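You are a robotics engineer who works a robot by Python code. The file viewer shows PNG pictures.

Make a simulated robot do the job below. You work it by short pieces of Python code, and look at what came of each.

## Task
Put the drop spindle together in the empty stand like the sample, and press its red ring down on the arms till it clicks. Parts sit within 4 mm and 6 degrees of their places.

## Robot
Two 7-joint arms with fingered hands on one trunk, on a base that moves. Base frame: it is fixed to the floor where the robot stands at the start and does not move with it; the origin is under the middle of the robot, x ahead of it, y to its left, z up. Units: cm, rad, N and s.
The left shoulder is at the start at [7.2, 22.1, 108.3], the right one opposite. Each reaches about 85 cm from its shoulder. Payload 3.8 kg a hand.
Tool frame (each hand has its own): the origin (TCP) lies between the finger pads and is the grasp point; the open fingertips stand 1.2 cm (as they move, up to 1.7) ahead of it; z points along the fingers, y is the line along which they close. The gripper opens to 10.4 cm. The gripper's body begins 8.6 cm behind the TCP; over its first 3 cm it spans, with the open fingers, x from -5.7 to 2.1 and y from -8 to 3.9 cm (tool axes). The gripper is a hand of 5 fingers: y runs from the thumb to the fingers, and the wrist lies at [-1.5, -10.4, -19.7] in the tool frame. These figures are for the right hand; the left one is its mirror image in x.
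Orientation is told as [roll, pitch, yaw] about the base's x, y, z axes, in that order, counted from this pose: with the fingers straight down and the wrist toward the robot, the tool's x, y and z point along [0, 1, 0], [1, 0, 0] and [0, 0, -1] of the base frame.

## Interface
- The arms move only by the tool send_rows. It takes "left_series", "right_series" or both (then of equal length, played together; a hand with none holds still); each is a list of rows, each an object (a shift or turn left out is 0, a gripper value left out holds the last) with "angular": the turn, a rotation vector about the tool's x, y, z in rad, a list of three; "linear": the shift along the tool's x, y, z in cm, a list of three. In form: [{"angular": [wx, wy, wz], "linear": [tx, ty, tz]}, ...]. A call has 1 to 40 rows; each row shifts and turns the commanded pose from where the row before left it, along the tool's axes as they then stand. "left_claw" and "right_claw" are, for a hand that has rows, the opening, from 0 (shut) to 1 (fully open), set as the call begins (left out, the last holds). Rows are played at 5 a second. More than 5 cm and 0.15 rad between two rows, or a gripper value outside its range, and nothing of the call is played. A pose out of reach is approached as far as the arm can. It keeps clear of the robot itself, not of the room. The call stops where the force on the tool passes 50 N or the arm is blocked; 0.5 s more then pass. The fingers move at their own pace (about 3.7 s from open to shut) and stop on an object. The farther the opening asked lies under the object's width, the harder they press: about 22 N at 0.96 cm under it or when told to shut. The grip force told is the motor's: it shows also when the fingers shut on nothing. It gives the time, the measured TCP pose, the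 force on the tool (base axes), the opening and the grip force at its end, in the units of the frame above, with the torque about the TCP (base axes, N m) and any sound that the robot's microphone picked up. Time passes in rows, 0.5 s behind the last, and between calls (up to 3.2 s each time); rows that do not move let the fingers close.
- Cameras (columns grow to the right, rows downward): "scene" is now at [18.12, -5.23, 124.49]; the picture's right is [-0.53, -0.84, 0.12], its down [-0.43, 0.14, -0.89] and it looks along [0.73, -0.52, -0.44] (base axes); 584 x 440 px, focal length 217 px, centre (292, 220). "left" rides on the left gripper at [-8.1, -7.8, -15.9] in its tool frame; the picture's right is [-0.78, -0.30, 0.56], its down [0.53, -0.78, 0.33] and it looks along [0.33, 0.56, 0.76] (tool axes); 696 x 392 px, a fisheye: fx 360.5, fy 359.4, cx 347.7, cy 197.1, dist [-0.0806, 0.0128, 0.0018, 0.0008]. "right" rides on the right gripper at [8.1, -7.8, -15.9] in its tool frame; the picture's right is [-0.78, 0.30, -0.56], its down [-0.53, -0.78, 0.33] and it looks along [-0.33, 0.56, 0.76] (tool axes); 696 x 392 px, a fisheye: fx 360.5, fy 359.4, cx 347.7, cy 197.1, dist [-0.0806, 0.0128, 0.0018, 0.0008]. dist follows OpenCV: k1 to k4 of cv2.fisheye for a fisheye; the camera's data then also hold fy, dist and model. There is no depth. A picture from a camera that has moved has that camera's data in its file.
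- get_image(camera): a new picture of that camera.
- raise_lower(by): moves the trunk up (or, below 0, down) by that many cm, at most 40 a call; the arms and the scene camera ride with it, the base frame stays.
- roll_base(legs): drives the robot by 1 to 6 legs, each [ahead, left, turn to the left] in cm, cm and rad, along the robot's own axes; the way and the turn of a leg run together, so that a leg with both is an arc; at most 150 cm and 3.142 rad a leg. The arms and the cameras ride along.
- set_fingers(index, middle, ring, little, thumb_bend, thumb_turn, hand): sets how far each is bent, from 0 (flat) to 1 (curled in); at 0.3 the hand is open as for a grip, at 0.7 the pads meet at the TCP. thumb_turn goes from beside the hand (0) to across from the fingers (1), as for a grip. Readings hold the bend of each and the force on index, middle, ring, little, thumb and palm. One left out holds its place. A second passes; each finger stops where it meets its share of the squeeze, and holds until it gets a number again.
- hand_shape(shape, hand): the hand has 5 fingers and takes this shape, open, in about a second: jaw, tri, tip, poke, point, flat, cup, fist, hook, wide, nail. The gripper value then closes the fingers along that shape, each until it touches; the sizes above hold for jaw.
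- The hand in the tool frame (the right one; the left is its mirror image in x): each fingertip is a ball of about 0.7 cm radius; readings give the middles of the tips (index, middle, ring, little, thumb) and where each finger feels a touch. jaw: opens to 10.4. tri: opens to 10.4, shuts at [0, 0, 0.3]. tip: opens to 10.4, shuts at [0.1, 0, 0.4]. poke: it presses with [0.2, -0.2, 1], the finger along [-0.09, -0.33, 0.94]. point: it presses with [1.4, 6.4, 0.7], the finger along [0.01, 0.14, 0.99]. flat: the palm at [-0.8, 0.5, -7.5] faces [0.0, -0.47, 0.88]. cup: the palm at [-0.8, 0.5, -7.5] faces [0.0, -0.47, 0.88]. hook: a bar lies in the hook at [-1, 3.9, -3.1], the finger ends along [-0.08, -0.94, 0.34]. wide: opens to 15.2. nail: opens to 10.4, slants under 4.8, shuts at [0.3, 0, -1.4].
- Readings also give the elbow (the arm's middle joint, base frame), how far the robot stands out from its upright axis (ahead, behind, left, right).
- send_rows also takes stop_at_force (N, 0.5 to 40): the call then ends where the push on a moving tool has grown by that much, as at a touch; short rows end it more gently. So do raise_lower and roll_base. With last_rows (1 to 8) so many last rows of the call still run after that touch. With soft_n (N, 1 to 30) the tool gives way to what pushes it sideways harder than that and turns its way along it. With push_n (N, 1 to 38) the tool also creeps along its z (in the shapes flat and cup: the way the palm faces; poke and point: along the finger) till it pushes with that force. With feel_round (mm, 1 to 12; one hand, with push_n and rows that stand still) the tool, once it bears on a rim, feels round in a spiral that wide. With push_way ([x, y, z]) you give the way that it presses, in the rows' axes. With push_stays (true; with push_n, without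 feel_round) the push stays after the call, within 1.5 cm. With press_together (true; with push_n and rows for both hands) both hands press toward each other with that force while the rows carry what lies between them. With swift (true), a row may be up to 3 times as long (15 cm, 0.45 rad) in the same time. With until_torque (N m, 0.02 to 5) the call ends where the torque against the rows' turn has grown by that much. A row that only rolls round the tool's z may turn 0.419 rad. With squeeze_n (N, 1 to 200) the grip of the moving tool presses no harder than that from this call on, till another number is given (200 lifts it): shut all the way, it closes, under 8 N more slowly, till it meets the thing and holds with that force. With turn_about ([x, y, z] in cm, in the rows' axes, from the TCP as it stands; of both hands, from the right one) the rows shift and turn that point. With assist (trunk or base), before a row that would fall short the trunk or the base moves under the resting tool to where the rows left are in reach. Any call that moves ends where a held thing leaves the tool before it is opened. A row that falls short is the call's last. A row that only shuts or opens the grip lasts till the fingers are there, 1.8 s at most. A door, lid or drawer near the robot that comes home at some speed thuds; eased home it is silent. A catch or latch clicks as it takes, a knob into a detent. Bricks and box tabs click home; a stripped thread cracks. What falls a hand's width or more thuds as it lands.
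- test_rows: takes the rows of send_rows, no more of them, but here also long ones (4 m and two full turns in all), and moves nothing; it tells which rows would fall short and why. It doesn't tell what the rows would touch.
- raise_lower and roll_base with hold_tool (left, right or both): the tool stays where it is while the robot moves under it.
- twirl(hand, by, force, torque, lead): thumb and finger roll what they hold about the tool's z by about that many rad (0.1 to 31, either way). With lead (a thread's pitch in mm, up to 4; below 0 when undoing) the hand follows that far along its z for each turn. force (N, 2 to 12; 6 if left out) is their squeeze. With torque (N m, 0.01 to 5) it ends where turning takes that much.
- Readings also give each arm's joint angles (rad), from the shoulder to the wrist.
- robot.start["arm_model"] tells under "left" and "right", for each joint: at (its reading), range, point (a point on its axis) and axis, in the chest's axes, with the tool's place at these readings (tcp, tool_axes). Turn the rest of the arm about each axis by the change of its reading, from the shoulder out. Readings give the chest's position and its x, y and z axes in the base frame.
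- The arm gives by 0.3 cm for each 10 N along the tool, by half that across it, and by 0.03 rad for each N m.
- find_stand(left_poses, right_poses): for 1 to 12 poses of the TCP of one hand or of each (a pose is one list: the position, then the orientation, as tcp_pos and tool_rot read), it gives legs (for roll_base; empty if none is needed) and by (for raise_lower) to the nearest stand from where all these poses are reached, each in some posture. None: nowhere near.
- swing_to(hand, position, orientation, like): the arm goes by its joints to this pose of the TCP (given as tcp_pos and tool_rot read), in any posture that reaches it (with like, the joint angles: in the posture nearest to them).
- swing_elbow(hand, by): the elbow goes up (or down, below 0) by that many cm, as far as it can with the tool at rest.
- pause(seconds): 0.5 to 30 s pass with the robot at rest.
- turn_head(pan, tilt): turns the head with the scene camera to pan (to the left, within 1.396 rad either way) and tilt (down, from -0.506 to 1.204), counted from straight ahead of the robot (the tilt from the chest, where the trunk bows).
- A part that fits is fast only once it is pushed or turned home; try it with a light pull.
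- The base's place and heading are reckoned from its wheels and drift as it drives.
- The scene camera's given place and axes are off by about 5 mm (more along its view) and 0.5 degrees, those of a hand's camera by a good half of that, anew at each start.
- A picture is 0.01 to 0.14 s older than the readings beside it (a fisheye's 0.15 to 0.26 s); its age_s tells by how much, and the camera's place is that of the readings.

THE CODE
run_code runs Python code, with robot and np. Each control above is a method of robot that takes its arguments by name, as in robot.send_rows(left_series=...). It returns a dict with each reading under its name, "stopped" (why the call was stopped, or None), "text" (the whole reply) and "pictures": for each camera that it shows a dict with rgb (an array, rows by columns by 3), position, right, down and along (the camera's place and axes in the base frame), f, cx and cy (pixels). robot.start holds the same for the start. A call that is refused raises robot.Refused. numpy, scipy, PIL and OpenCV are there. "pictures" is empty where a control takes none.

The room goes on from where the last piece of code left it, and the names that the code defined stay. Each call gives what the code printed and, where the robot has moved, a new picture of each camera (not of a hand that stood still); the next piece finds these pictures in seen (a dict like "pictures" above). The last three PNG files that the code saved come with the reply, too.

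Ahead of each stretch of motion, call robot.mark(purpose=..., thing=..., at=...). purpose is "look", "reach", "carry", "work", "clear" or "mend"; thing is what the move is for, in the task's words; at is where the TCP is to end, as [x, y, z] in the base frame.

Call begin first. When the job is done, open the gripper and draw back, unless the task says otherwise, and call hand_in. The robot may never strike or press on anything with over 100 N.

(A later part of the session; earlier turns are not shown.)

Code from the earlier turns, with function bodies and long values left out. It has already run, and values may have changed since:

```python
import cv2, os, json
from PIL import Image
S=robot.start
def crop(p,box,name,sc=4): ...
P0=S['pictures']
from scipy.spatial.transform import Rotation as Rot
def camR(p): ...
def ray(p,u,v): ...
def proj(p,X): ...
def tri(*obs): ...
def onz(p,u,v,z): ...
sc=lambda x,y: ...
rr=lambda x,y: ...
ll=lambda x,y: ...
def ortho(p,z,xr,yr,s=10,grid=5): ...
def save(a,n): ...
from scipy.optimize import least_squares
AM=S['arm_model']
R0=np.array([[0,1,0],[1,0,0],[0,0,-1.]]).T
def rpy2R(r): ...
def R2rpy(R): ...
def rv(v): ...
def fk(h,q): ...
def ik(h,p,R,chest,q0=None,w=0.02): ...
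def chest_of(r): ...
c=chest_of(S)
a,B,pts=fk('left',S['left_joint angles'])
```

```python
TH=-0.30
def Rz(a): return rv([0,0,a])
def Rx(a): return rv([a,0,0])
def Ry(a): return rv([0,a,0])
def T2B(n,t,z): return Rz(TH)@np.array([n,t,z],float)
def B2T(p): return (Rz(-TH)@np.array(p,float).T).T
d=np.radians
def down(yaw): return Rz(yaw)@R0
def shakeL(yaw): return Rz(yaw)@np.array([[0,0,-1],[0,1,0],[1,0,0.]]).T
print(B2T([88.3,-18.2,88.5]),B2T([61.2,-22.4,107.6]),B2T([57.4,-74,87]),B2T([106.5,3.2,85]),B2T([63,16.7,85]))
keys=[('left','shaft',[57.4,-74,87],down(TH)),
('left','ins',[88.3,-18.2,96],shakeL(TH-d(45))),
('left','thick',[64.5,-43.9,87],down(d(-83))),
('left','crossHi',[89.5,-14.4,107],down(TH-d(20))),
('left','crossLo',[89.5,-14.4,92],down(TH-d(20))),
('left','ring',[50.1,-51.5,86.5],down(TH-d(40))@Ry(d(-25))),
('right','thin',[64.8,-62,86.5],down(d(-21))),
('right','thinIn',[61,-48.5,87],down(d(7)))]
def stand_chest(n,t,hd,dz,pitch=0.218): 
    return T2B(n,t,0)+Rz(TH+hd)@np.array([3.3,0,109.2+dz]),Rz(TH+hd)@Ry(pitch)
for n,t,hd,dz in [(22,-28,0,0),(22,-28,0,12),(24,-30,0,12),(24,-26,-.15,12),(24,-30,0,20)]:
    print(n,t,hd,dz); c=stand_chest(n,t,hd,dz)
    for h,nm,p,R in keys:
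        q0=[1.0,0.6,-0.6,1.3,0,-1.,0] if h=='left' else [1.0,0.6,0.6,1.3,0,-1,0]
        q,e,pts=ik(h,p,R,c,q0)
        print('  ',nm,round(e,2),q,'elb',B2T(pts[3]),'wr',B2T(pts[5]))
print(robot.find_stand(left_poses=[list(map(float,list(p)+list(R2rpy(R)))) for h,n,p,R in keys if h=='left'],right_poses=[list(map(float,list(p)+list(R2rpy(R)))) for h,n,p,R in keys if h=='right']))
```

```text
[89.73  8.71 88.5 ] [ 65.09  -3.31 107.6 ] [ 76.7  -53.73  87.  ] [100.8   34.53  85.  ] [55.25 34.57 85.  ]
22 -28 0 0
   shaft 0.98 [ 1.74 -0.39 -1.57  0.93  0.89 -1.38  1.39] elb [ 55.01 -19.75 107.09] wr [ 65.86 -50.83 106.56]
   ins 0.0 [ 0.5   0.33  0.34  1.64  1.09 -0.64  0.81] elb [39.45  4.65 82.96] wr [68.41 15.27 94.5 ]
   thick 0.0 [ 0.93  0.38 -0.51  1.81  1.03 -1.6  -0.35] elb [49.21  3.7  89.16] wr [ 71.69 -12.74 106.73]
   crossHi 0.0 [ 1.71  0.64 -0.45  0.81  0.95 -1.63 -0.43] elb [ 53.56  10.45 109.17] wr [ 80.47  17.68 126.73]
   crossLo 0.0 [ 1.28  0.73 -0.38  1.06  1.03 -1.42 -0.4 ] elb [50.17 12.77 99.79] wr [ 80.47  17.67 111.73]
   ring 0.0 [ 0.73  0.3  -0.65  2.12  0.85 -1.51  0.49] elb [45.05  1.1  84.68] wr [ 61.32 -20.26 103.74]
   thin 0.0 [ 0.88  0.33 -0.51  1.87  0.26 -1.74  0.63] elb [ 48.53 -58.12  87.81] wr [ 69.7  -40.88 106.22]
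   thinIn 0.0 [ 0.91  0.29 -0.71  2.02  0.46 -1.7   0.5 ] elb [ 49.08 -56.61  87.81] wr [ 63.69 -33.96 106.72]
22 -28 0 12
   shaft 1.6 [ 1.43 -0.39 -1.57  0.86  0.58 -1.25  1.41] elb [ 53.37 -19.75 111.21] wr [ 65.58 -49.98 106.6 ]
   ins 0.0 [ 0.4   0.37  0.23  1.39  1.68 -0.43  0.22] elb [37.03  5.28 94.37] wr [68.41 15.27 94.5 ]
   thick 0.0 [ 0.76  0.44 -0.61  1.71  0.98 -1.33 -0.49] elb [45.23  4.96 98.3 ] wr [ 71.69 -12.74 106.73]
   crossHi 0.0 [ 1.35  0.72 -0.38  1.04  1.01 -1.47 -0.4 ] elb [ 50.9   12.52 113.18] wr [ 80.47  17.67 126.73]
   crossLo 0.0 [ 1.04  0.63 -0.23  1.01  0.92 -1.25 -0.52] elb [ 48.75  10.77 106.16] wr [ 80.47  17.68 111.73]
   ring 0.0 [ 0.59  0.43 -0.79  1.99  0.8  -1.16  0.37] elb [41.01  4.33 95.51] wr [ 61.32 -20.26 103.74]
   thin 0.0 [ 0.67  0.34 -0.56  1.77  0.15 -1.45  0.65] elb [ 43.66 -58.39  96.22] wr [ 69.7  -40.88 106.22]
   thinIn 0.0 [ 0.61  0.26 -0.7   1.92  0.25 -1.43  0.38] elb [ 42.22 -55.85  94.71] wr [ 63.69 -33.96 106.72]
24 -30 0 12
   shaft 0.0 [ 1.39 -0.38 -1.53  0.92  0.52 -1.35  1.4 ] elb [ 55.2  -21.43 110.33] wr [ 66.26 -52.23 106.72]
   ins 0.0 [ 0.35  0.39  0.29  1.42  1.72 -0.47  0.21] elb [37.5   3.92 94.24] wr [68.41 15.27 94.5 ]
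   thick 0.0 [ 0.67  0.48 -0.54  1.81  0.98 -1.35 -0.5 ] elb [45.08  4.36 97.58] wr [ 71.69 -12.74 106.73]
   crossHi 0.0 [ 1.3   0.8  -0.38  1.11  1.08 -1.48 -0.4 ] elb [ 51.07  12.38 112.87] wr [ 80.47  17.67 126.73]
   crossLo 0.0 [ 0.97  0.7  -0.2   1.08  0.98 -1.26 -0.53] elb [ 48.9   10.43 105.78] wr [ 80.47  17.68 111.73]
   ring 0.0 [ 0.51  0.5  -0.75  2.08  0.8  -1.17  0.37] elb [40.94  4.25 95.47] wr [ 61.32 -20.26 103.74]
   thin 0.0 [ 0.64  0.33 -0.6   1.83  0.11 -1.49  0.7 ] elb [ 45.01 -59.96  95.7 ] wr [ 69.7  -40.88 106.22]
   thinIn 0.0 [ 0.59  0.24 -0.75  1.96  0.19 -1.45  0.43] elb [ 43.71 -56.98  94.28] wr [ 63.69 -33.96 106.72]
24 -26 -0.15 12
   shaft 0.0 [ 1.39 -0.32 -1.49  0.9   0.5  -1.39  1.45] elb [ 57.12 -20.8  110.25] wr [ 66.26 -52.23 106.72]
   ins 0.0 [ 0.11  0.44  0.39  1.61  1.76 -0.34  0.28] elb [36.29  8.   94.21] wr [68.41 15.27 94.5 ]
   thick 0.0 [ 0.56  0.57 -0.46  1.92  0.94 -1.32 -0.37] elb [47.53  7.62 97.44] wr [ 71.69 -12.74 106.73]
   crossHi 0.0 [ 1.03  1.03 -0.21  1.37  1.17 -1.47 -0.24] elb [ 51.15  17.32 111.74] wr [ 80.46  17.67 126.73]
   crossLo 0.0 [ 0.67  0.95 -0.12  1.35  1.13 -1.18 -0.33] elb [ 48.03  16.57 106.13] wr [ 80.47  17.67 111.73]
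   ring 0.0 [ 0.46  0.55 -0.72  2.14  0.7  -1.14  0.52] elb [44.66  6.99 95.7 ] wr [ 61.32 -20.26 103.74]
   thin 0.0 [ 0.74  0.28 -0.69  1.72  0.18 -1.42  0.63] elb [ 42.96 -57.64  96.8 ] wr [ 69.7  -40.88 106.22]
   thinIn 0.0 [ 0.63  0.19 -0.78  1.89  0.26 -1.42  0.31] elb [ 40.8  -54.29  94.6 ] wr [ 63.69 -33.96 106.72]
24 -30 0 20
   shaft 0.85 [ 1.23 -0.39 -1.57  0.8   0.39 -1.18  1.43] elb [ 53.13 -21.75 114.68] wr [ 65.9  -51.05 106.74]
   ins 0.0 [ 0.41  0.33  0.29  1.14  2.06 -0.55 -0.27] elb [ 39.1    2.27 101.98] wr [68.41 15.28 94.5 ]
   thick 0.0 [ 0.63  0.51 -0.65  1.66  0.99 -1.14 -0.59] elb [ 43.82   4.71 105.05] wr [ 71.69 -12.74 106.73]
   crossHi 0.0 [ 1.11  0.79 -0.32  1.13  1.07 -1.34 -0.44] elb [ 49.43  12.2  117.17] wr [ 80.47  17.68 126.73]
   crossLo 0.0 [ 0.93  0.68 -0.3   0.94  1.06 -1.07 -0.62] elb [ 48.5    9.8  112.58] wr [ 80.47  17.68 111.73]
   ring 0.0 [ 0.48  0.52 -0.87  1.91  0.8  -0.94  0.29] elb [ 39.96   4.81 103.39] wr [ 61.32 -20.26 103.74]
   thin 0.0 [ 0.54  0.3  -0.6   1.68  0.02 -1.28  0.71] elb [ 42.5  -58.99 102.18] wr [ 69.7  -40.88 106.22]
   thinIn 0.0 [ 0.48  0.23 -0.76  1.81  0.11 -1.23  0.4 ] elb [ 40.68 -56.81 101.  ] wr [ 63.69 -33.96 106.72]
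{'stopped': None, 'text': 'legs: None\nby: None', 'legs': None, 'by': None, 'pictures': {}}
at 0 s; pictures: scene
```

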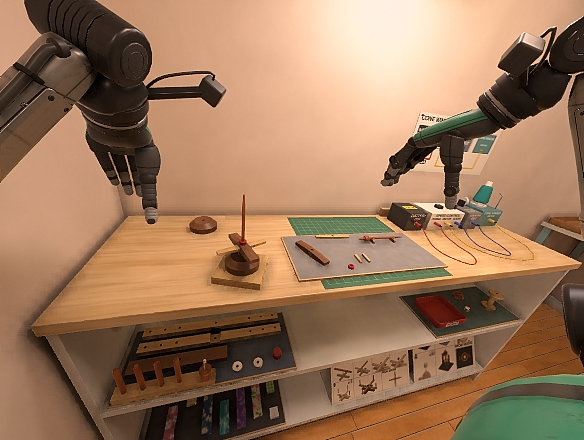

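```python
def segdist(a,b,c,e):
    s=np.linspace(0,1,25)[:,None]; A=a+(b-a)*s; C=c+(e-c)*s
    return np.min(np.linalg.norm(A[:,None]-C[None],axis=2))
SAMP=np.array([61.2,-22.4,107.6])
def clr(pts): 
    lo=SAMP*[1,1,0]+[0,0,85]; return round(min(segdist(pts[3],pts[5],SAMP,lo),segdist(pts[1],pts[3],SAMP,lo)),1)
def thumbdownR(phi): return Rz(phi)@np.array([[0,0,-1],[0,1,0],[1,0,0.]]).T
def shakeR(phi): return Rz(phi)@np.array([[0,0,1],[0,-1,0],[1,0,0.]]).T
def lean(R,a): return R@Ry(a)   # right hand leans to the little-finger side for a>0
print(lean(down(0),d(30)))
H=np.array([88.3,-18.2,0])
def crosspose(psi,z): R=down(TH+psi); return H+[0,0,z]-4.5*R[:,0],R
keys=[('shaft',[56.5,-77,87],down(TH)),
('insTD60',H+[0,0,99],thumbdownR(TH+d(60))),
('insTD45',H+[0,0,99],thumbdownR(TH+d(45))),
('shaft180',[57.4,-74,87],down(TH+d(180))),
('insShake',H+[0,0,97],shakeR(TH+d(90))),
('thin',[64.8,-62,86.5],down(d(-21))),
('thinIn',[61,-48.5,87],down(d(7))),
('thick',[64.5,-43.9,87],down(d(97))),
('crossHi',*crosspose(d(30),107)),('crossLo',*crosspose(d(30),92)),
('ring',[50.1,-51.5,86.5],lean(down(TH+d(20)),d(30))),
('ringHi',H+[0,0,107],lean(down(TH+d(15)),d(30))),
('ringLo',H+[0,0,93],lean(down(TH+d(15)),d(30)))]
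for n,t,hd,dz in [(24,-12,.3,15),(24,-8,.3,15),(24,-14,.45,15)]:
    print(n,t,hd,dz); c=stand_chest(n,t,hd,dz,0.1)
    for nm,p,R in keys:
        q,e,pts=ik('right',p,R,c,[0.8,1.0,0.3,1.4,1.0,-1.3,0])
        print('  ',nm,round(e,2),q,'elb',B2T(pts[3]),'wr',B2T(pts[5]),clr(pts))
print(robot.find_stand(right_poses=[list(map(float,list(p)+list(R2rpy(R)))) for n,p,R in keys if n not in('shaft180','insShake')])['text'])
```

```text
[[ 0.    1.    0.  ]
 [ 0.87  0.    0.5 ]
 [ 0.5   0.   -0.87]]
24 -12 0.3 15
   shaft 0.0 [-0.35  0.57  0.79  1.8   0.86 -1.15 -0.21] elb [ 34.75 -50.21 101.82] wr [ 66.28 -58.36 106.72] 42.3
   insTD60 1.77 [ 0.76  0.02 -0.09  1.    1.57 -1.3  -2.99] elb [ 56.87 -25.24 102.57] wr [ 87.68 -13.62 102.31] 17.6
   insTD45 0.07 [ 0.59  0.01 -0.14  1.21  1.57 -1.01 -2.99] elb [ 53.12 -26.12  99.48] wr [ 83.14 -12.62 100.58] 15.9
   shaft180 0.49 [ 1.02  1.22 -1.19  1.08  1.57 -1.89 -2.99] elb [ 55.53 -53.07 117.05] wr [ 86.82 -51.84 106.86] 42.3
   insShake 0.0 [ 0.53  0.15 -0.42  1.22  1.88 -0.3  -0.02] elb [ 52.28 -29.62  98.53] wr [ 79.29 -11.01  95.5 ] 14.4
   thin 0.0 [-0.21  0.61  0.33  2.02  0.45 -1.21  0.39] elb [ 38.28 -49.03 100.7 ] wr [ 69.7  -40.88 106.22] 37.9
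   thinIn 0.0 [-0.41  0.87  0.15  2.28  0.61 -1.04  0.37] elb [ 37.94 -54.48 106.26] wr [ 63.69 -33.96 106.72] 30.7
   thick 0.0 [ 0.37  0.77 -0.26  1.67  1.45 -1.61 -1.37] elb [ 51.36 -47.36 103.84] wr [ 80.23 -31.8  106.72] 32.3
   crossHi 0.0 [ 1.36  0.25 -0.95  1.18  0.75 -1.36  0.5 ] elb [ 65.71 -27.44 116.73] wr [ 83.69  -1.71 126.72] 20.5
   crossLo 0.0 [ 1.1   0.21 -0.93  1.1   0.56 -1.11  0.48] elb [ 62.84 -27.12 109.61] wr [ 83.69  -1.71 111.72] 13.8
   ring 0.0 [-0.74  0.4   0.66  2.2   1.39 -1.1  -0.27] elb [ 24.19 -48.62 104.48] wr [ 57.08 -48.45 102.83] 42.3
   ringHi 0.0 [ 1.26  0.37 -0.95  1.35  0.89 -1.11  1.  ] elb [ 65.13 -31.16 114.07] wr [ 82.53  -4.78 123.33] 20.0
   ringLo 0.0 [ 0.96  0.28 -0.84  1.23  0.69 -0.91  0.87] elb [ 61.27 -29.79 106.72] wr [ 82.53  -4.78 109.33] 14.3
24 -8 0.3 15
   shaft 0.0 [-0.46  0.71  0.82  1.68  1.02 -1.05 -0.24] elb [ 34.63 -49.41 105.12] wr [ 66.28 -58.36 106.72] 39.8
   insTD60 1.44 [ 0.72  0.05 -0.02  1.05  1.57 -1.38 -2.99] elb [ 56.33 -22.76 101.74] wr [ 87.95 -13.59 101.96] 16.2
   insTD45 0.0 [ 0.56  0.19 -0.25  1.28  1.77 -0.96 -2.99] elb [ 53.61 -27.08  99.32] wr [ 83.17 -12.62 100.5 ] 16.3
   shaft180 2.16 [ 1.05  1.28 -1.26  1.08  1.57 -1.84 -2.99] elb [ 54.65 -50.03 118.05] wr [ 85.75 -50.4  107.23] 39.8
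   insShake 0.0 [ 0.51  0.31 -0.5   1.3   2.11 -0.26 -0.09] elb [ 52.7  -30.14  98.95] wr [ 79.29 -11.01  95.5 ] 14.5
   thin 0.0 [-0.3   0.7   0.41  1.97  0.57 -1.13  0.37] elb [ 37.63 -47.56 102.91] wr [ 69.7  -40.88 106.22] 37.9
   thinIn 0.0 [-0.41  0.55  0.35  2.26  0.67 -1.16 -0.01] elb [ 33.23 -45.19 101.2 ] wr [ 63.69 -33.95 106.72] 30.7
   thick 0.0 [ 0.3   0.85 -0.2   1.66  1.52 -1.61 -1.44] elb [ 50.34 -45.51 105.08] wr [ 80.23 -31.8  106.72] 32.2
   crossHi 0.0 [ 1.3   0.36 -0.89  1.31  0.76 -1.39  0.47] elb [ 65.58 -26.8  115.44] wr [ 83.69  -1.71 126.72] 19.8
   crossLo 0.0 [ 1.02  0.31 -0.85  1.23  0.56 -1.15  0.43] elb [ 62.25 -26.45 108.13] wr [ 83.69  -1.71 111.72] 13.3
   ring 0.0 [-0.74  0.41  0.75  2.11  1.49 -1.15 -0.36] elb [ 24.37 -45.17 104.87] wr [ 57.08 -48.45 102.83] 39.8
   ringHi 0.0 [ 1.16  0.45 -0.83  1.46  0.88 -1.17  0.94] elb [ 64.27 -29.85 112.26] wr [ 82.53  -4.78 123.33] 19.0
   ringLo 0.0 [ 0.9   0.38 -0.78  1.34  0.73 -0.94  0.82] elb [ 60.53 -29.02 105.81] wr [ 82.53  -4.78 109.33] 13.9
24 -14 0.45 15
   shaft 0.0 [-0.83  0.64  0.95  1.87  1.04 -0.9  -0.02] elb [ 33.58 -55.35 109.23] wr [ 66.28 -58.36 106.72] 40.5
   insTD60 0.95 [ 0.66  0.09  0.04  1.11  1.57 -1.31 -2.99] elb [ 57.62 -25.42 100.86] wr [ 88.35 -13.61 101.5 ] 18.0
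   insTD45 0.0 [ 0.54  0.34 -0.33  1.35  1.9  -0.76 -2.99] elb [ 56.83 -32.38  99.74] wr [ 83.17 -12.62 100.5 ] 18.3
   shaft180 0.0 [ 0.2   1.32 -0.31  1.21  1.5  -1.94 -2.98] elb [ 55.62 -54.41 115.98] wr [ 87.15 -52.24 106.72] 40.5
   insShake 0.0 [ 0.45  0.31 -0.41  1.35  2.   -0.17 -0.02] elb [ 54.53 -32.55  98.31] wr [ 79.29 -11.01  95.5 ] 15.1
   thin 0.0 [-0.49  0.64  0.52  2.11  0.49 -1.14  0.52] elb [ 38.82 -52.02 103.64] wr [ 69.7  -40.88 106.22] 37.9
   thinIn 0.0 [-0.56  0.54  0.38  2.36  0.55 -1.13  0.18] elb [ 35.59 -50.66 102.74] wr [ 63.69 -33.95 106.72] 30.7
   thick 0.0 [ 0.1   0.89 -0.05  1.78  1.52 -1.51 -1.33] elb [ 52.69 -49.8  105.37] wr [ 80.24 -31.8  106.72] 32.3
   crossHi 0.0 [ 1.26  0.41 -0.83  1.33  0.68 -1.44  0.54] elb [ 67.91 -28.02 114.74] wr [ 83.69  -1.71 126.72] 20.5
   crossLo 0.0 [ 1.03  0.39 -0.87  1.25  0.55 -1.16  0.56] elb [ 65.17 -28.77 108.64] wr [ 83.69  -1.71 111.72] 14.8
   ring 0.0 [-0.86  0.22  0.78  2.25  1.42 -1.08 -0.32] elb [ 24.3  -47.87 105.99] wr [ 57.08 -48.45 102.83] 40.5
   ringHi 0.0 [ 1.09  0.47 -0.72  1.49  0.76 -1.22  1.01] elb [ 66.55 -30.82 111.04] wr [ 82.53  -4.78 123.33] 19.5
   ringLo 0.0 [ 0.85  0.42 -0.71  1.37  0.63 -0.96  0.94] elb [ 62.93 -30.94 105.34] wr [ 82.53  -4.78 109.33] 14.9
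legs: [[22.5, -7.5, 0.0], [0.0, 0.0, 0.262]]
by: 0.0
at 0 s; pictures: scene
```

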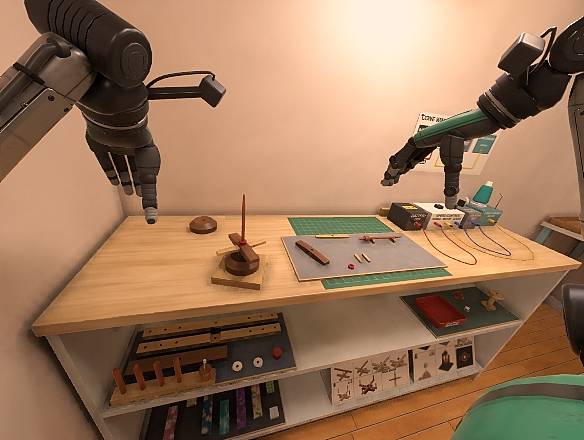

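```python
def ikm(h,p,R,chest,q0):
    cp,cR=chest; pl=cR.T@(np.array(p)-cp); Rl=cR.T@R
    rg=np.array(AM[h]['range']); q0=np.clip(q0,rg[:,0]+.02,rg[:,1]-.02)
    def f(q):
        a,B,_=fk(h,q); m=np.minimum(q-rg[:,0],rg[:,1]-q)
        return np.r_[a-pl,20*cv2.Rodrigues(B@Rl.T)[0].ravel(),0.5*np.maximum(0,0.5-m),0.01*(q-q0)]
    s=least_squares(f,q0,bounds=(rg[:,0]+.01,rg[:,1]-.01),max_nfev=100)
    return s.x,np.linalg.norm(s.fun[:6]),fk(h,s.x)[2]@cR.T+cp
for n,t,hd,dz in [(24,-8,.3,10),(24,-8,.45,10)]:
    print(n,t,hd,dz); c=stand_chest(n,t,hd,dz,0.14)
    for al in (0,25):
      for phi in (40,55,70):
        for q0 in ([0.8,0.6,-0.6,1.4,1.9,-.9,-2.5],[0.8,0.6,-0.6,1.4,-1.2,.9,0.5]):
            R=thumbdownR(TH+d(phi))@Ry(d(al))
            q,e,pts=ikm('right',H+[0,0,99],R,c,q0)
            print('  ',al,phi,R[:,2],round(e,2),q,'elb',B2T(pts[3]),'wr',B2T(pts[5]),clr(pts))
```

```text
24 -8 0.3 10
   0 40 [0.92 0.39 0.  ] 0.01 [ 0.57  0.18 -0.22  1.48  1.57 -0.88 -2.75] elb [ 52.79 -26.91  93.66] wr [ 81.33 -11.97 100.5 ] 15.2
   0 40 [0.92 0.39 0.  ] 0.0 [ 0.76  0.54 -0.69  1.48 -1.01  0.53  0.24] elb [ 57.55 -34.68  98.74] wr [ 81.34 -11.97 100.5 ] 17.5
   0 55 [0.79 0.61 0.  ] 0.01 [ 0.73  0.08 -0.06  1.21  1.61 -1.29 -2.91] elb [ 55.96 -23.63  96.15] wr [ 86.97 -13.44 100.5 ] 16.5
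   0 55 [0.79 0.61 0.  ] 0.0 [ 0.91  0.5  -0.74  1.2  -0.79  0.92  0.05] elb [ 60.29 -32.71 101.17] wr [ 86.98 -13.44 100.5 ] 21.0
   0 70 [0.6 0.8 0. ] 1.11 [ 0.94  0.05  0.02  0.88  1.57 -1.59 -2.99] elb [ 59.88 -21.65 100.53] wr [ 91.79 -13.54 101.42] 16.5
   0 70 [0.6 0.8 0. ] 0.0 [ 1.11  0.33 -0.74  0.75 -0.79  1.37 -0.06] elb [ 63.14 -27.11 104.5 ] wr [ 92.81 -13.4  100.5 ] 20.8
   25 40 [ 0.84  0.35 -0.42] 0.0 [ 1.    0.59 -0.83  1.49  1.68 -0.72 -2.05] elb [ 61.47 -34.57 103.64] wr [ 83.24 -10.38 108.69] 18.2
   25 40 [ 0.84  0.35 -0.42] 0.0 [ 1.03  0.61 -0.87  1.49 -1.43  0.7   1.09] elb [ 61.75 -34.94 104.3 ] wr [ 83.24 -10.38 108.69] 18.3
   25 55 [ 0.72  0.56 -0.42] 0.0 [ 1.08  0.49 -0.78  1.22  1.93 -1.04 -2.42] elb [ 62.78 -31.7  104.64] wr [ 88.4  -11.41 108.69] 20.8
   25 55 [ 0.72  0.56 -0.42] 0.0 [ 1.1   0.51 -0.83  1.22 -1.16  1.02  0.71] elb [ 63.01 -32.08 105.2 ] wr [ 88.4  -11.41 108.69] 21.0
   25 70 [ 0.55  0.72 -0.42] 0.0 [ 1.15  0.22 -0.43  0.82  1.7  -1.53 -2.67] elb [ 63.59 -24.19 105.65] wr [ 93.65 -11.07 108.69] 18.5
   25 70 [ 0.55  0.72 -0.42] 0.0 [ 1.31  0.39 -0.99  0.82 -0.92  1.34  0.39] elb [ 65.22 -27.66 109.23] wr [ 93.66 -11.07 108.69] 21.1
24 -8 0.45 10
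   0 40 [0.92 0.39 0.  ] 0.01 [ 0.43  0.28 -0.05  1.63  1.57 -0.87 -2.7 ] elb [ 53.2  -27.09  92.49] wr [ 81.34 -11.97 100.5 ] 15.3
   0 40 [0.92 0.39 0.  ] 0.0 [ 0.55  0.68 -0.47  1.63 -1.04  0.51  0.28] elb [ 58.24 -35.32  98.14] wr [ 81.34 -11.97 100.5 ] 17.6
   0 55 [0.79 0.61 0.  ] 0.01 [ 0.59  0.15  0.13  1.39  1.57 -1.33 -2.85] elb [ 55.92 -22.31  94.05] wr [ 86.97 -13.44 100.5 ] 15.8
   0 55 [0.79 0.61 0.  ] 0.0 [ 0.72  0.69 -0.55  1.39 -0.79  0.87  0.09] elb [ 61.14 -33.85 100.31] wr [ 86.98 -13.44 100.5 ] 21.5
   0 70 [0.6 0.8 0. ] 0.01 [ 0.81  0.23  0.05  1.03  1.72 -1.58 -2.99] elb [ 61.15 -22.26  98.34] wr [ 92.79 -13.4  100.5 ] 17.2
   0 70 [0.6 0.8 0. ] 0.0 [ 0.9   0.55 -0.53  1.03 -0.83  1.32  0.03] elb [ 63.8  -28.92 101.83] wr [ 92.81 -13.4  100.5 ] 22.0
   25 40 [ 0.84  0.35 -0.42] 0.0 [ 0.76  0.72 -0.53  1.65  1.57 -0.78 -1.98] elb [ 61.85 -34.35 101.43] wr [ 83.24 -10.38 108.69] 18.3
   25 40 [ 0.84  0.35 -0.42] 0.0 [ 0.81  0.77 -0.62  1.65 -1.51  0.72  1.16] elb [ 62.47 -35.24 102.8 ] wr [ 83.24 -10.38 108.69] 18.5
   25 55 [ 0.72  0.56 -0.42] 0.0 [ 0.87  0.66 -0.52  1.41  1.85 -1.06 -2.34] elb [ 63.46 -31.98 102.42] wr [ 88.4  -11.41 108.69] 21.1
   25 55 [ 0.72  0.56 -0.42] 0.0 [ 0.88  0.68 -0.56  1.41 -1.26  1.04  0.79] elb [ 63.68 -32.38 102.92] wr [ 88.4  -11.41 108.69] 21.3
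   25 70 [ 0.55  0.72 -0.42] 0.0 [ 0.97  0.42 -0.3   1.09  1.72 -1.52 -2.56] elb [ 64.62 -25.35 102.52] wr [ 93.65 -11.07 108.69] 19.6
   25 70 [ 0.55  0.72 -0.42] 0.0 [ 1.07  0.59 -0.65  1.09 -1.1   1.35  0.52] elb [ 66.05 -28.75 105.52] wr [ 93.66 -11.07 108.69] 21.9
at 0 s; pictures: none, as the robot has not moved
```

```python
def show(r,h='right'):
    print('stopped:',r['stopped'],'t',r['time_s'])
    for k in ('tcp_pos','tool_rot','contact_force','ft_torque','grip_width','finger_force','finger forces','fingertips','joint angles','elbow'): print(' ',k,r.get(h+'_'+k))
    for k in r:
        if k not in S: print('  +',k,r[k])
robot.mark(purpose='reach',thing='shaft of the drop spindle',at=[56.9,-60.3,126.8])
r=robot.raise_lower(by=12); print(r['text'])
assert r['stopped'] is None and r['left_tcp_pos'][2]>116
r=robot.roll_base(legs=[[20.3,-15.4,0]]); print(r['text']); last=r
```

```text
time_s: 2.0
left_tcp_pos: [57.97, -4.88, 120.41]
left_tool_rot: [0.002, 0.003, 0.004]
left_contact_force: [-0.4, 0.3, 0.6]
left_ft_torque: [-0.01, 0.02, 0.0]
left_grip_width: 10.37
left_finger_force: 0.0
left_shape: jaw
left_bend: [0.3, 0.3, 0.3, 0.3, 0.3, 0.97]
left_finger forces: [0.0, 0.0, 0.1, 0.0, 0.0, 0.0]
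left_fingertips: [[-0.53, 5.79, 0.32], [1.05, 5.91, 0.38], [2.78, 5.98, 0.08], [4.27, 5.64, -1.91], [0.0, -5.89, 0.21]]
left_joint angles: [1.422, -0.222, -0.525, 1.206, 0.19, -1.915, 0.604]
left_elbow: [31.06, 14.57, 117.86]
right_tcp_pos: [36.7, -44.78, 126.52]
right_tool_rot: [0.0, 0.004, 0.001]
right_contact_force: [0.7, -0.6, -0.7]
right_ft_torque: [-0.04, 0.01, -0.02]
right_grip_width: 10.36
right_finger_force: 0.1
right_shape: jaw
right_bend: [0.3, 0.3, 0.3, 0.3, 0.3, 0.97]
right_finger forces: [0.1, 0.1, 0.0, 0.0, 0.0, 0.0]
right_fingertips: [[0.56, 5.78, 0.26], [-1.11, 5.84, 0.41], [-2.77, 5.88, 0.01], [-4.34, 5.73, -1.96], [0.06, -5.92, 0.24]]
right_joint angles: [0.621, 1.417, 0.379, 1.869, 1.504, -1.883, 0.253]
right_elbow: [7.26, -51.44, 119.95]
trunk travel left (down, up): [-28.8, 16.8]
robot x, y, heading: [0.06, -0.3, -0.003]
stands out: [65.6, 31.6, 29.0, 57.5]
chest position: [-0.63, -0.1, 121.77]
chest axes: [[0.9971, 0.0001, -0.0762], [0.0, 1.0, 0.0004], [0.0762, -0.0004, 0.9971]]
head pan, tilt: [-0.569, 0.272]
time_s: 4.4
left_tcp_pos: [77.99, -20.07, 120.72]
left_tool_rot: [0.0, 0.0, 0.001]
left_contact_force: [-0.3, 1.1, 0.8]
left_ft_torque: [-0.01, -0.02, -0.03]
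left_grip_width: 10.37
left_finger_force: 0.1
left_shape: jaw
left_bend: [0.3, 0.3, 0.3, 0.3, 0.3, 0.97]
left_finger forces: [0.0, 0.1, 0.0, 0.0, 0.0, 0.0]
left_fingertips: [[-0.53, 5.79, 0.32], [1.05, 5.91, 0.38], [2.78, 5.98, 0.08], [4.27, 5.64, -1.91], [0.0, -5.89, 0.21]]
left_joint angles: [1.424, -0.222, -0.525, 1.208, 0.192, -1.916, 0.606]
left_elbow: [51.64, -0.96, 117.6]
right_tcp_pos: [56.96, -59.79, 126.96]
right_tool_rot: [-0.002, 0.001, -0.001]
right_contact_force: [-0.9, 0.3, -0.2]
right_ft_torque: [-0.01, -0.04, 0.0]
right_grip_width: 10.36
right_finger_force: 0.1
right_shape: jaw
right_bend: [0.3, 0.3, 0.3, 0.3, 0.3, 0.97]
right_finger forces: [0.0, 0.1, 0.0, 0.0, 0.1, 0.1]
right_fingertips: [[0.56, 5.78, 0.26], [-1.11, 5.84, 0.41], [-2.77, 5.88, 0.01], [-4.34, 5.73, -1.96], [0.06, -5.92, 0.24]]
right_joint angles: [0.621, 1.419, 0.38, 1.871, 1.504, -1.881, 0.253]
right_elbow: [27.79, -66.31, 120.21]
trunk travel left (down, up): [-28.9, 16.8]
robot x, y, heading: [20.47, -14.98, -0.004]
stands out: [65.2, 36.8, 35.2, 57.3]
chest position: [19.54, -15.11, 121.69]
chest axes: [[0.9973, -0.0008, -0.0739], [0.0007, 1.0, -0.0011], [0.0739, 0.001, 0.9973]]
head pan, tilt: [-0.569, 0.272]
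at 4 s; pictures: scene, right, left
```

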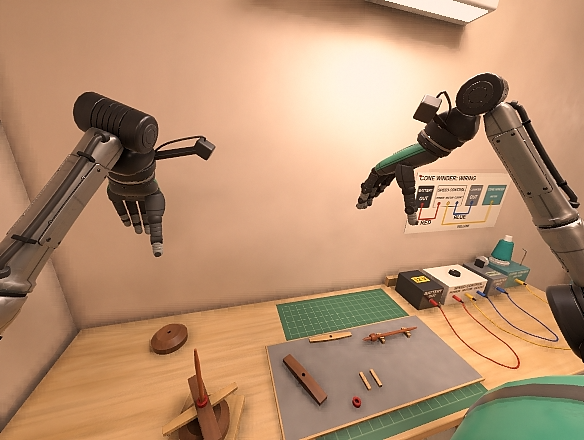

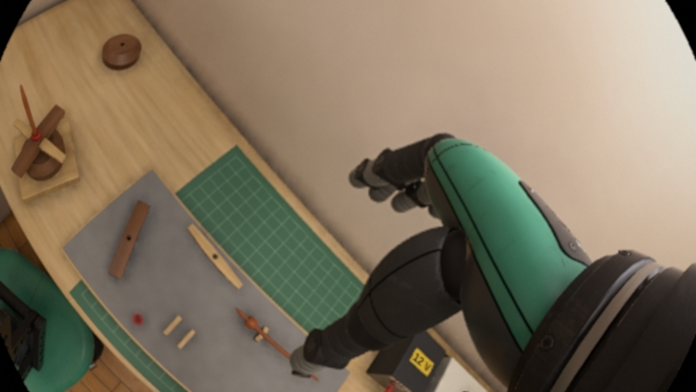

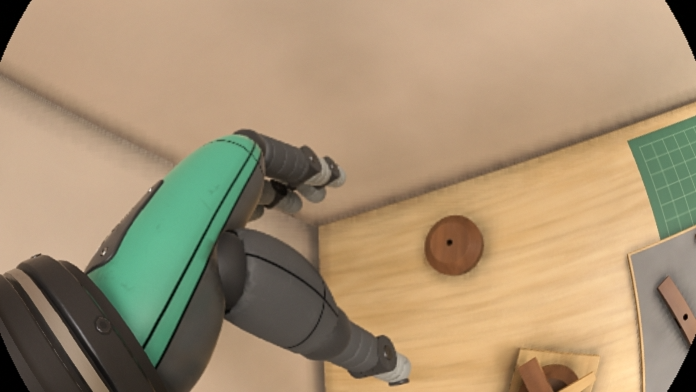

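```python
V={}
def snap(cam,name,n=1):
    ims=[]
    for i in range(n):
        r=robot.get_image(camera=cam); p=r['pictures'][cam]; ims.append(p['rgb'].astype(np.float32))
    p=dict(p); p['rgb']=np.clip(np.mean(ims,0)+.5,0,255).astype(np.uint8); p['cam']=cam; V[name]=p
    if n>1: p['noise']=float(np.std(ims[0]-ims[1]))
    return r
r=snap('right','r1',4); print(r['text'],V['r1']['noise'],V['r1']['position'],seen['right']['position'])
snap('left','l1',4); snap('scene','s1',4); print(V['l1']['noise'],V['s1']['noise'])
crop(V['r1'],(55,160,355,392),'a.png',5)
crop(V['s1'],(255,310,455,440),'b.png',7)
crop(V['l1'],(400,130,696,392),'c.png',4)
```

```text
taken 1.077688217163086 [ 49.01 -51.59 142.87] [ 49.01 -51.59 142.87]
1.170454978942871 1.0696669816970825
at 4 s; pictures: a.png, b.png, c.png
```

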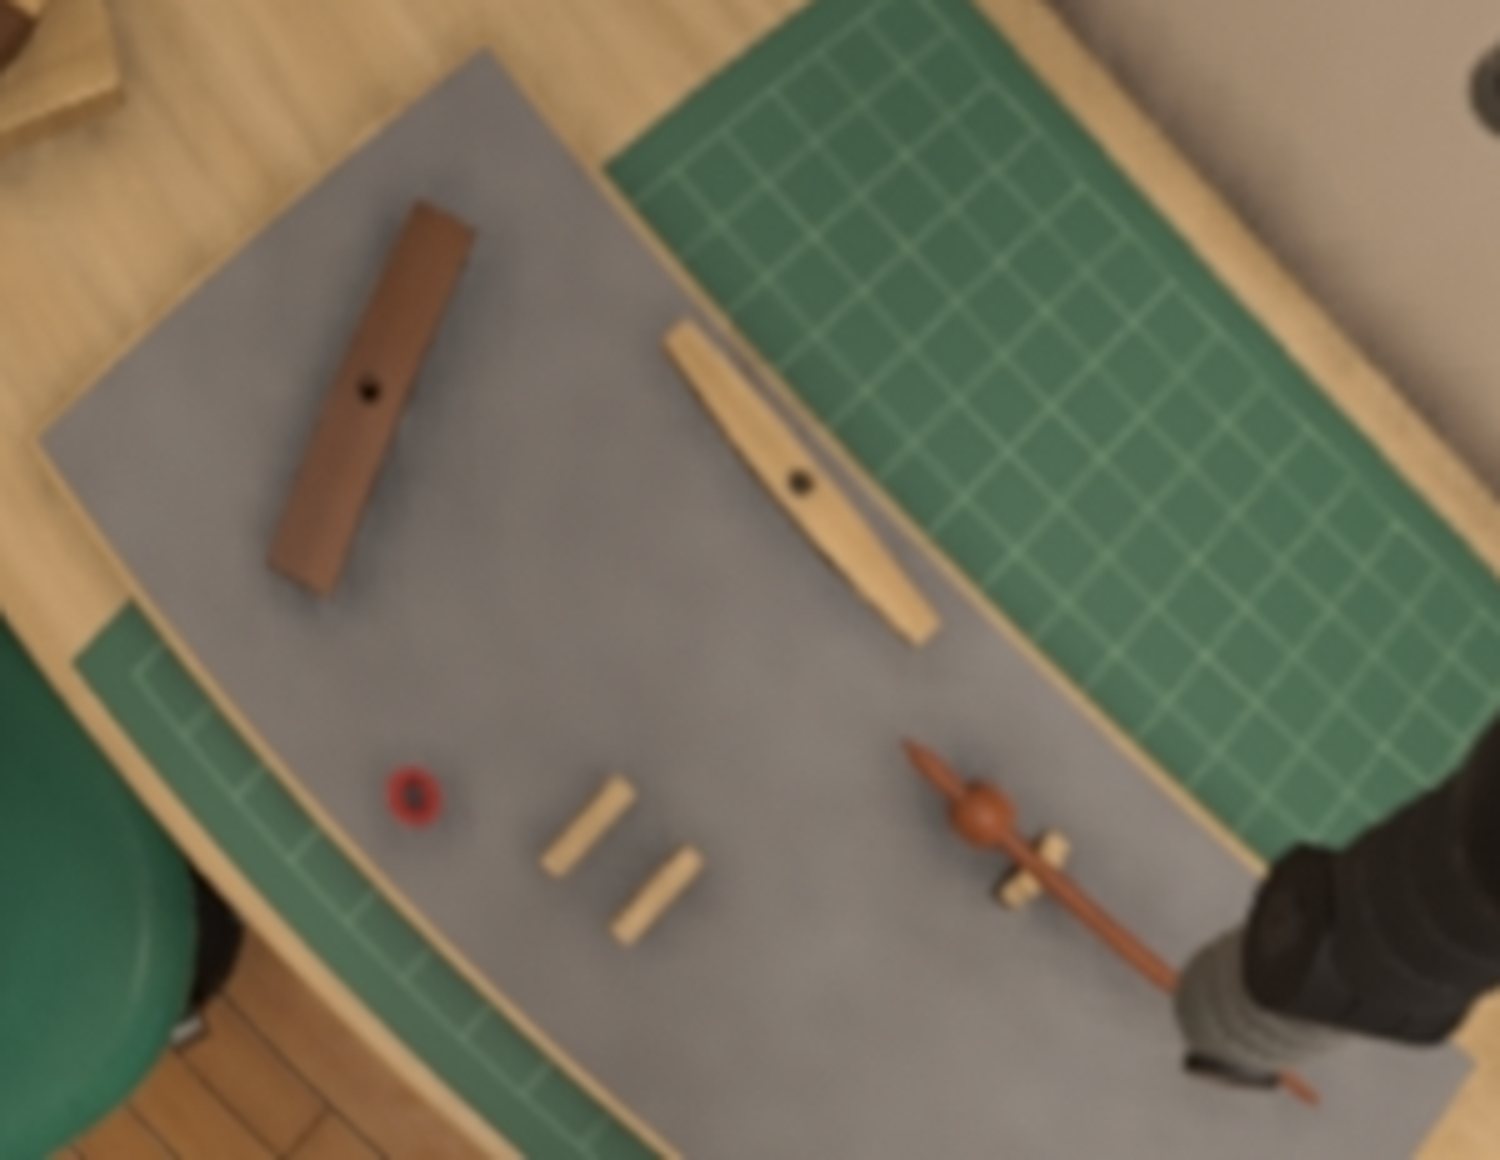

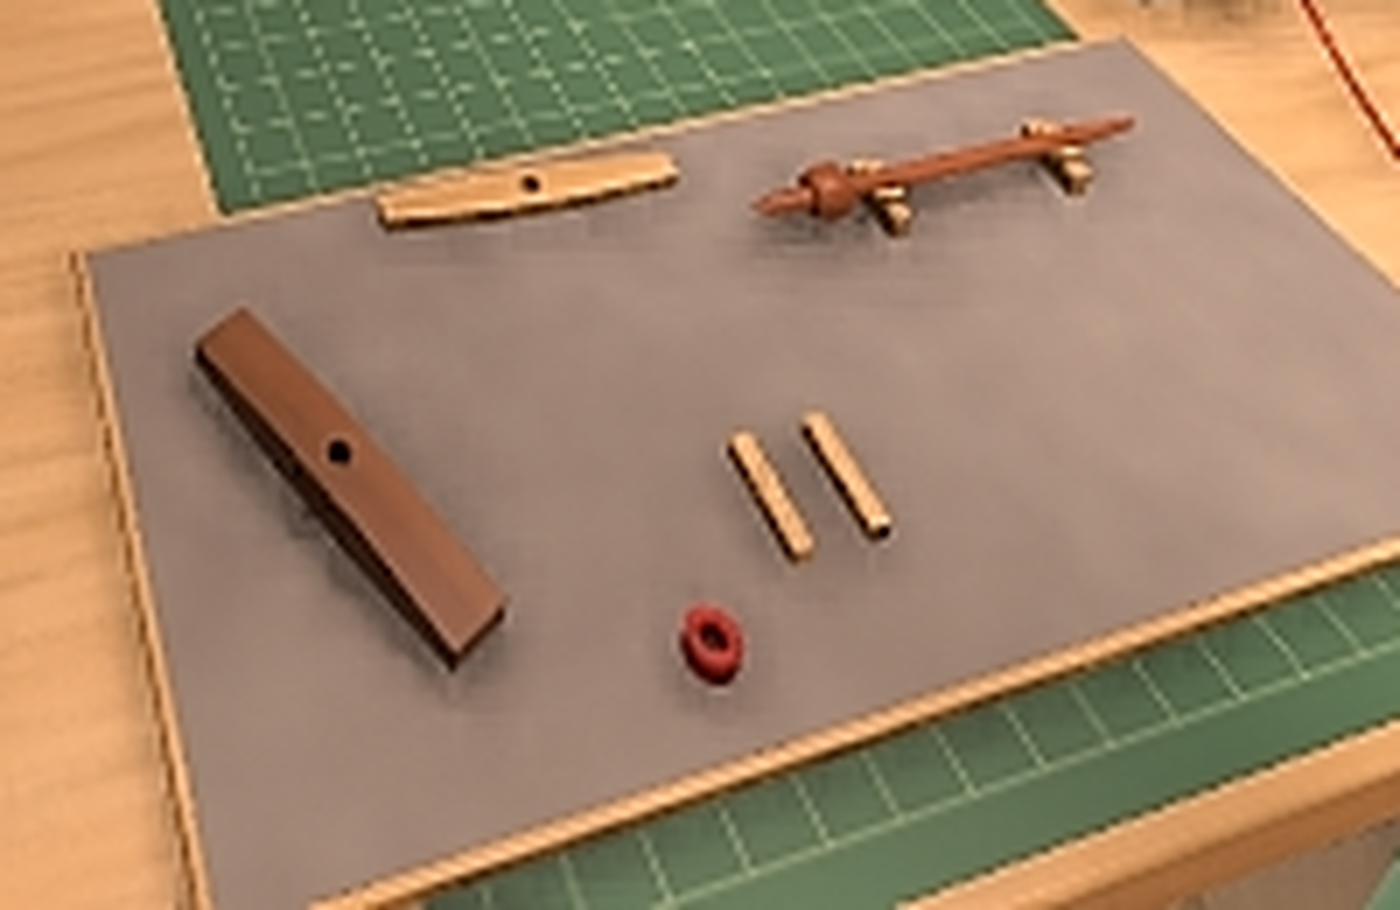

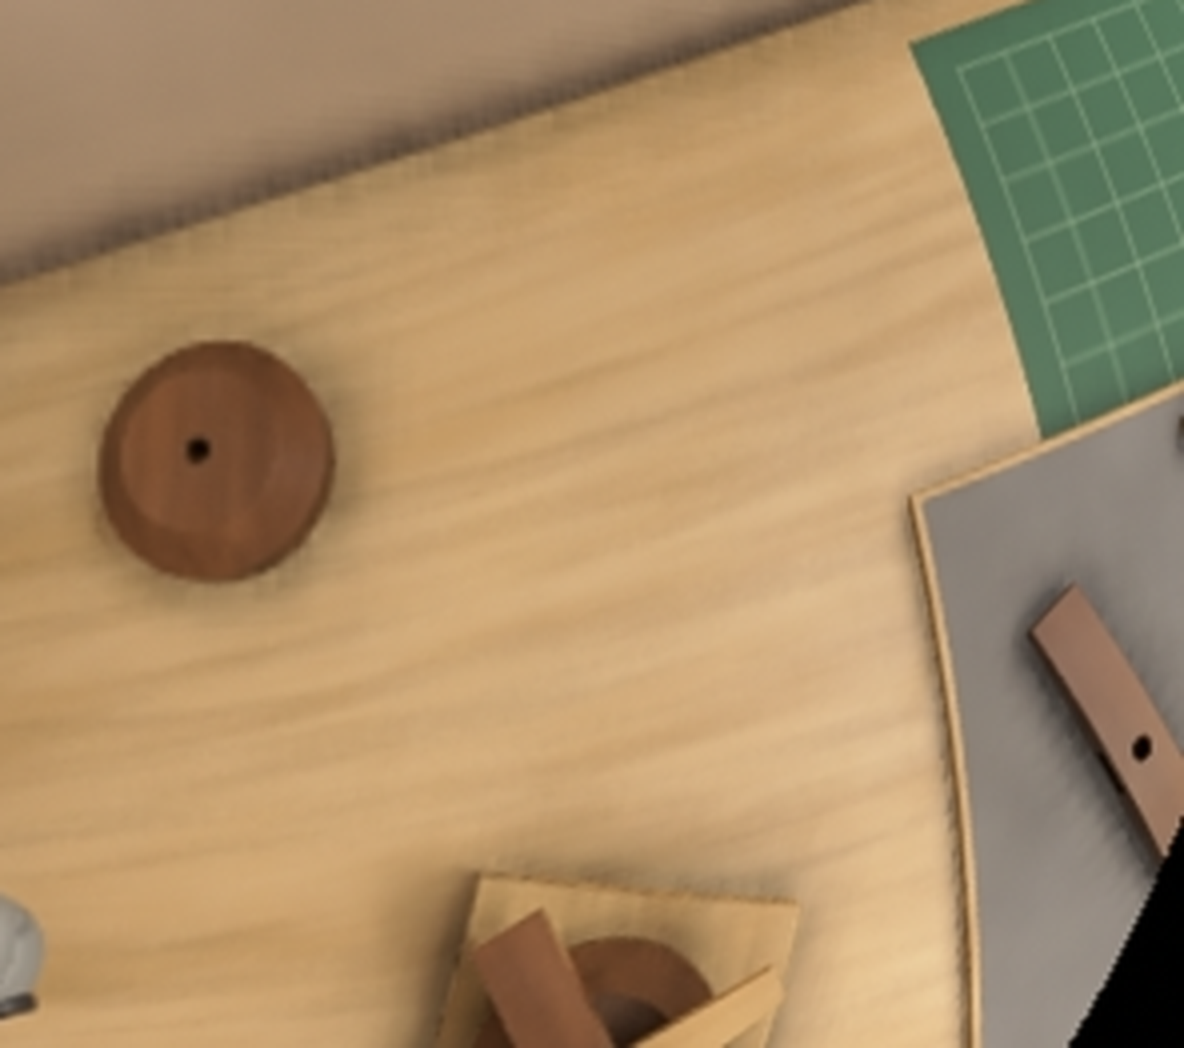

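```python
def px(name,box,s): return lambda x,y:(V[name],box[0]+x/s-.5,box[1]+y/s-.5)
r1=px('r1',(55,160),5); s1=px('s1',(255,310),7); l1=px('l1',(400,130),4)
for n,o in dict(foot=[r1(905,741),s1(754,208)],top=[r1(1319,1103),s1(1134,123)],ball=[r1(981,813),s1(828,190)],thinhole=[r1(800,482),s1(531,184)],
  thickhole=[r1(369,389),s1(340,452),l1(1142,747)],ring=[r1(412,797),s1(712,637)],corner=[r1(487,42),s1(78,252),l1(912,495)],stand=[l1(198,450),(V['r1'],123,44.5),(V['s1'],168.5,335.5)]).items():
    X,e=tri(*o); print(n,X,e,B2T(X))
for uv in [(1040,128),(1068,155),(866,166),(893,195)]: print(B2T(onz(*s1(*uv),87)))
c=chest_of(last)
keys=[('shaft',[56.5,-77,87],down(TH)),
('insTD35',H+[0,0,98.5],thumbdownR(TH+d(35))),
('insTD45',H+[0,0,98.5],thumbdownR(TH+d(45))),
('insTD45up',H+[0,0,104],thumbdownR(TH+d(45))),
('thin',[64.8,-62,86.5],down(d(-21))),
('thinIn',[61,-48.5,87],down(d(7))),
('thick',[64.5,-43.9,87],down(d(97))),
('crossHi',*crosspose(d(20),107)),('crossLo',*crosspose(d(20),92)),
('ring',[50.1,-51.5,86.5],lean(down(TH+d(20)),d(30))),
('ringHi',H+[0,0,107],lean(down(TH+d(15)),d(30))),
('ringLo',H+[0,0,93],lean(down(TH+d(15)),d(30)))]
for nm,p,R in keys:
    q,e,pts=ikm('right',p,R,c,[0.8,0.6,-0.3,1.4,1.2,-1.3,-2.5 if 'TD' in nm else 0])
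    print('  ',nm,round(e,2),q,'elb',B2T(pts[3]),'wr',B2T(pts[5]),clr(pts))
print(robot.find_stand(right_poses=[list(map(float,list(p)+list(R2rpy(R)))) for n,p,R in keys])['text'])
```

```text
foot [ 59.54 -64.51  87.68] [0.41, 0.41] [ 75.94 -44.03  87.68]
top [ 53.93 -82.75  87.76] [0.45, 0.45] [ 75.98 -63.12  87.76]
ball [ 58.49 -67.7   87.89] [0.37, 0.37] [ 75.89 -47.39  87.89]
thinhole [ 65.61 -57.97  86.83] [0.37, 0.37] [ 79.81 -35.99  86.83]
thickhole [ 59.74 -44.37  88.6 ] [0.22, 0.71, 0.57] [ 70.18 -24.73  88.6 ]
ring [ 49.79 -51.22  86.99] [0.38, 0.38] [ 62.71 -34.22  86.99]
corner [ 72.64 -41.04  86.35] [0.37, 0.76, 0.57] [ 81.52 -17.74  86.35]
stand [ 89.25 -18.52  86.9 ] [0.51, 0.17, 0.45] [90.74  8.68 86.9 ]
[ 77.54 -59.09  87.  ]
[ 76.01 -59.21  87.  ]
[ 77.53 -50.13  87.  ]
[ 75.98 -50.31  87.  ]
   shaft 0.0 [-0.32  0.76  0.74  1.64  0.95 -1.13 -0.18] elb [ 34.49 -50.94 102.42] wr [ 66.29 -58.36 106.72] 42.8
   insTD35 0.01 [ 0.59  0.09 -0.21  1.25  1.59 -0.8  -2.91] elb [ 50.07 -25.58  97.45] wr [ 79.57 -11.16 100.01] 13.4
   insTD45 0.28 [ 0.69  0.04 -0.08  1.08  1.58 -1.08 -2.99] elb [ 52.06 -23.8   99.28] wr [ 83.02 -12.6  100.31] 14.8
   insTD45up 0.01 [ 0.72  0.09 -0.15  1.19  1.59 -1.05 -2.84] elb [ 53.13 -24.94 100.  ] wr [ 83.17 -12.62 105.5 ] 15.5
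   thin 0.0 [-0.12  0.74  0.3   1.89  0.56 -1.21  0.39] elb [ 38.2  -48.54 100.43] wr [ 69.71 -40.88 106.22] 37.9
   thinIn 0.0 [-0.31  0.86  0.21  2.18  0.75 -1.11  0.23] elb [ 36.   -51.42 103.15] wr [ 63.7  -33.95 106.72] 30.7
   thick 0.0 [ 0.64  0.98 -0.62  1.51  1.72 -1.48 -1.44] elb [ 51.33 -47.52 107.9 ] wr [ 80.24 -31.8  106.72] 32.3
   crossHi 0.0 [ 1.42  0.25 -0.97  1.07  0.73 -1.38  0.59] elb [ 62.16 -24.85 116.77] wr [ 81.97  -0.5  126.72] 18.3
   crossLo 0.0 [ 1.15  0.22 -0.94  1.03  0.54 -1.16  0.6 ] elb [ 59.81 -24.73 109.18] wr [ 81.97  -0.5  111.72] 11.0
   ring 0.0 [ 1.37  1.99 -1.99  2.1   2.36 -0.37 -0.6 ] elb [ 32.7  -57.91 122.84] wr [ 57.08 -48.45 102.83] 42.8
   ringHi 0.0 [ 1.21  0.28 -0.72  1.2   0.84 -1.19  0.78] elb [ 60.96 -26.65 111.47] wr [ 82.54  -4.78 123.33] 17.1
   ringLo 0.0 [ 1.13  0.36 -1.03  1.1   0.95 -0.83  0.83] elb [ 59.99 -28.78 108.96] wr [ 82.54  -4.78 109.33] 13.8
legs: [[0.0, 0.0, 0.262]]
by: -10.0
at 4 s; pictures: scene
```

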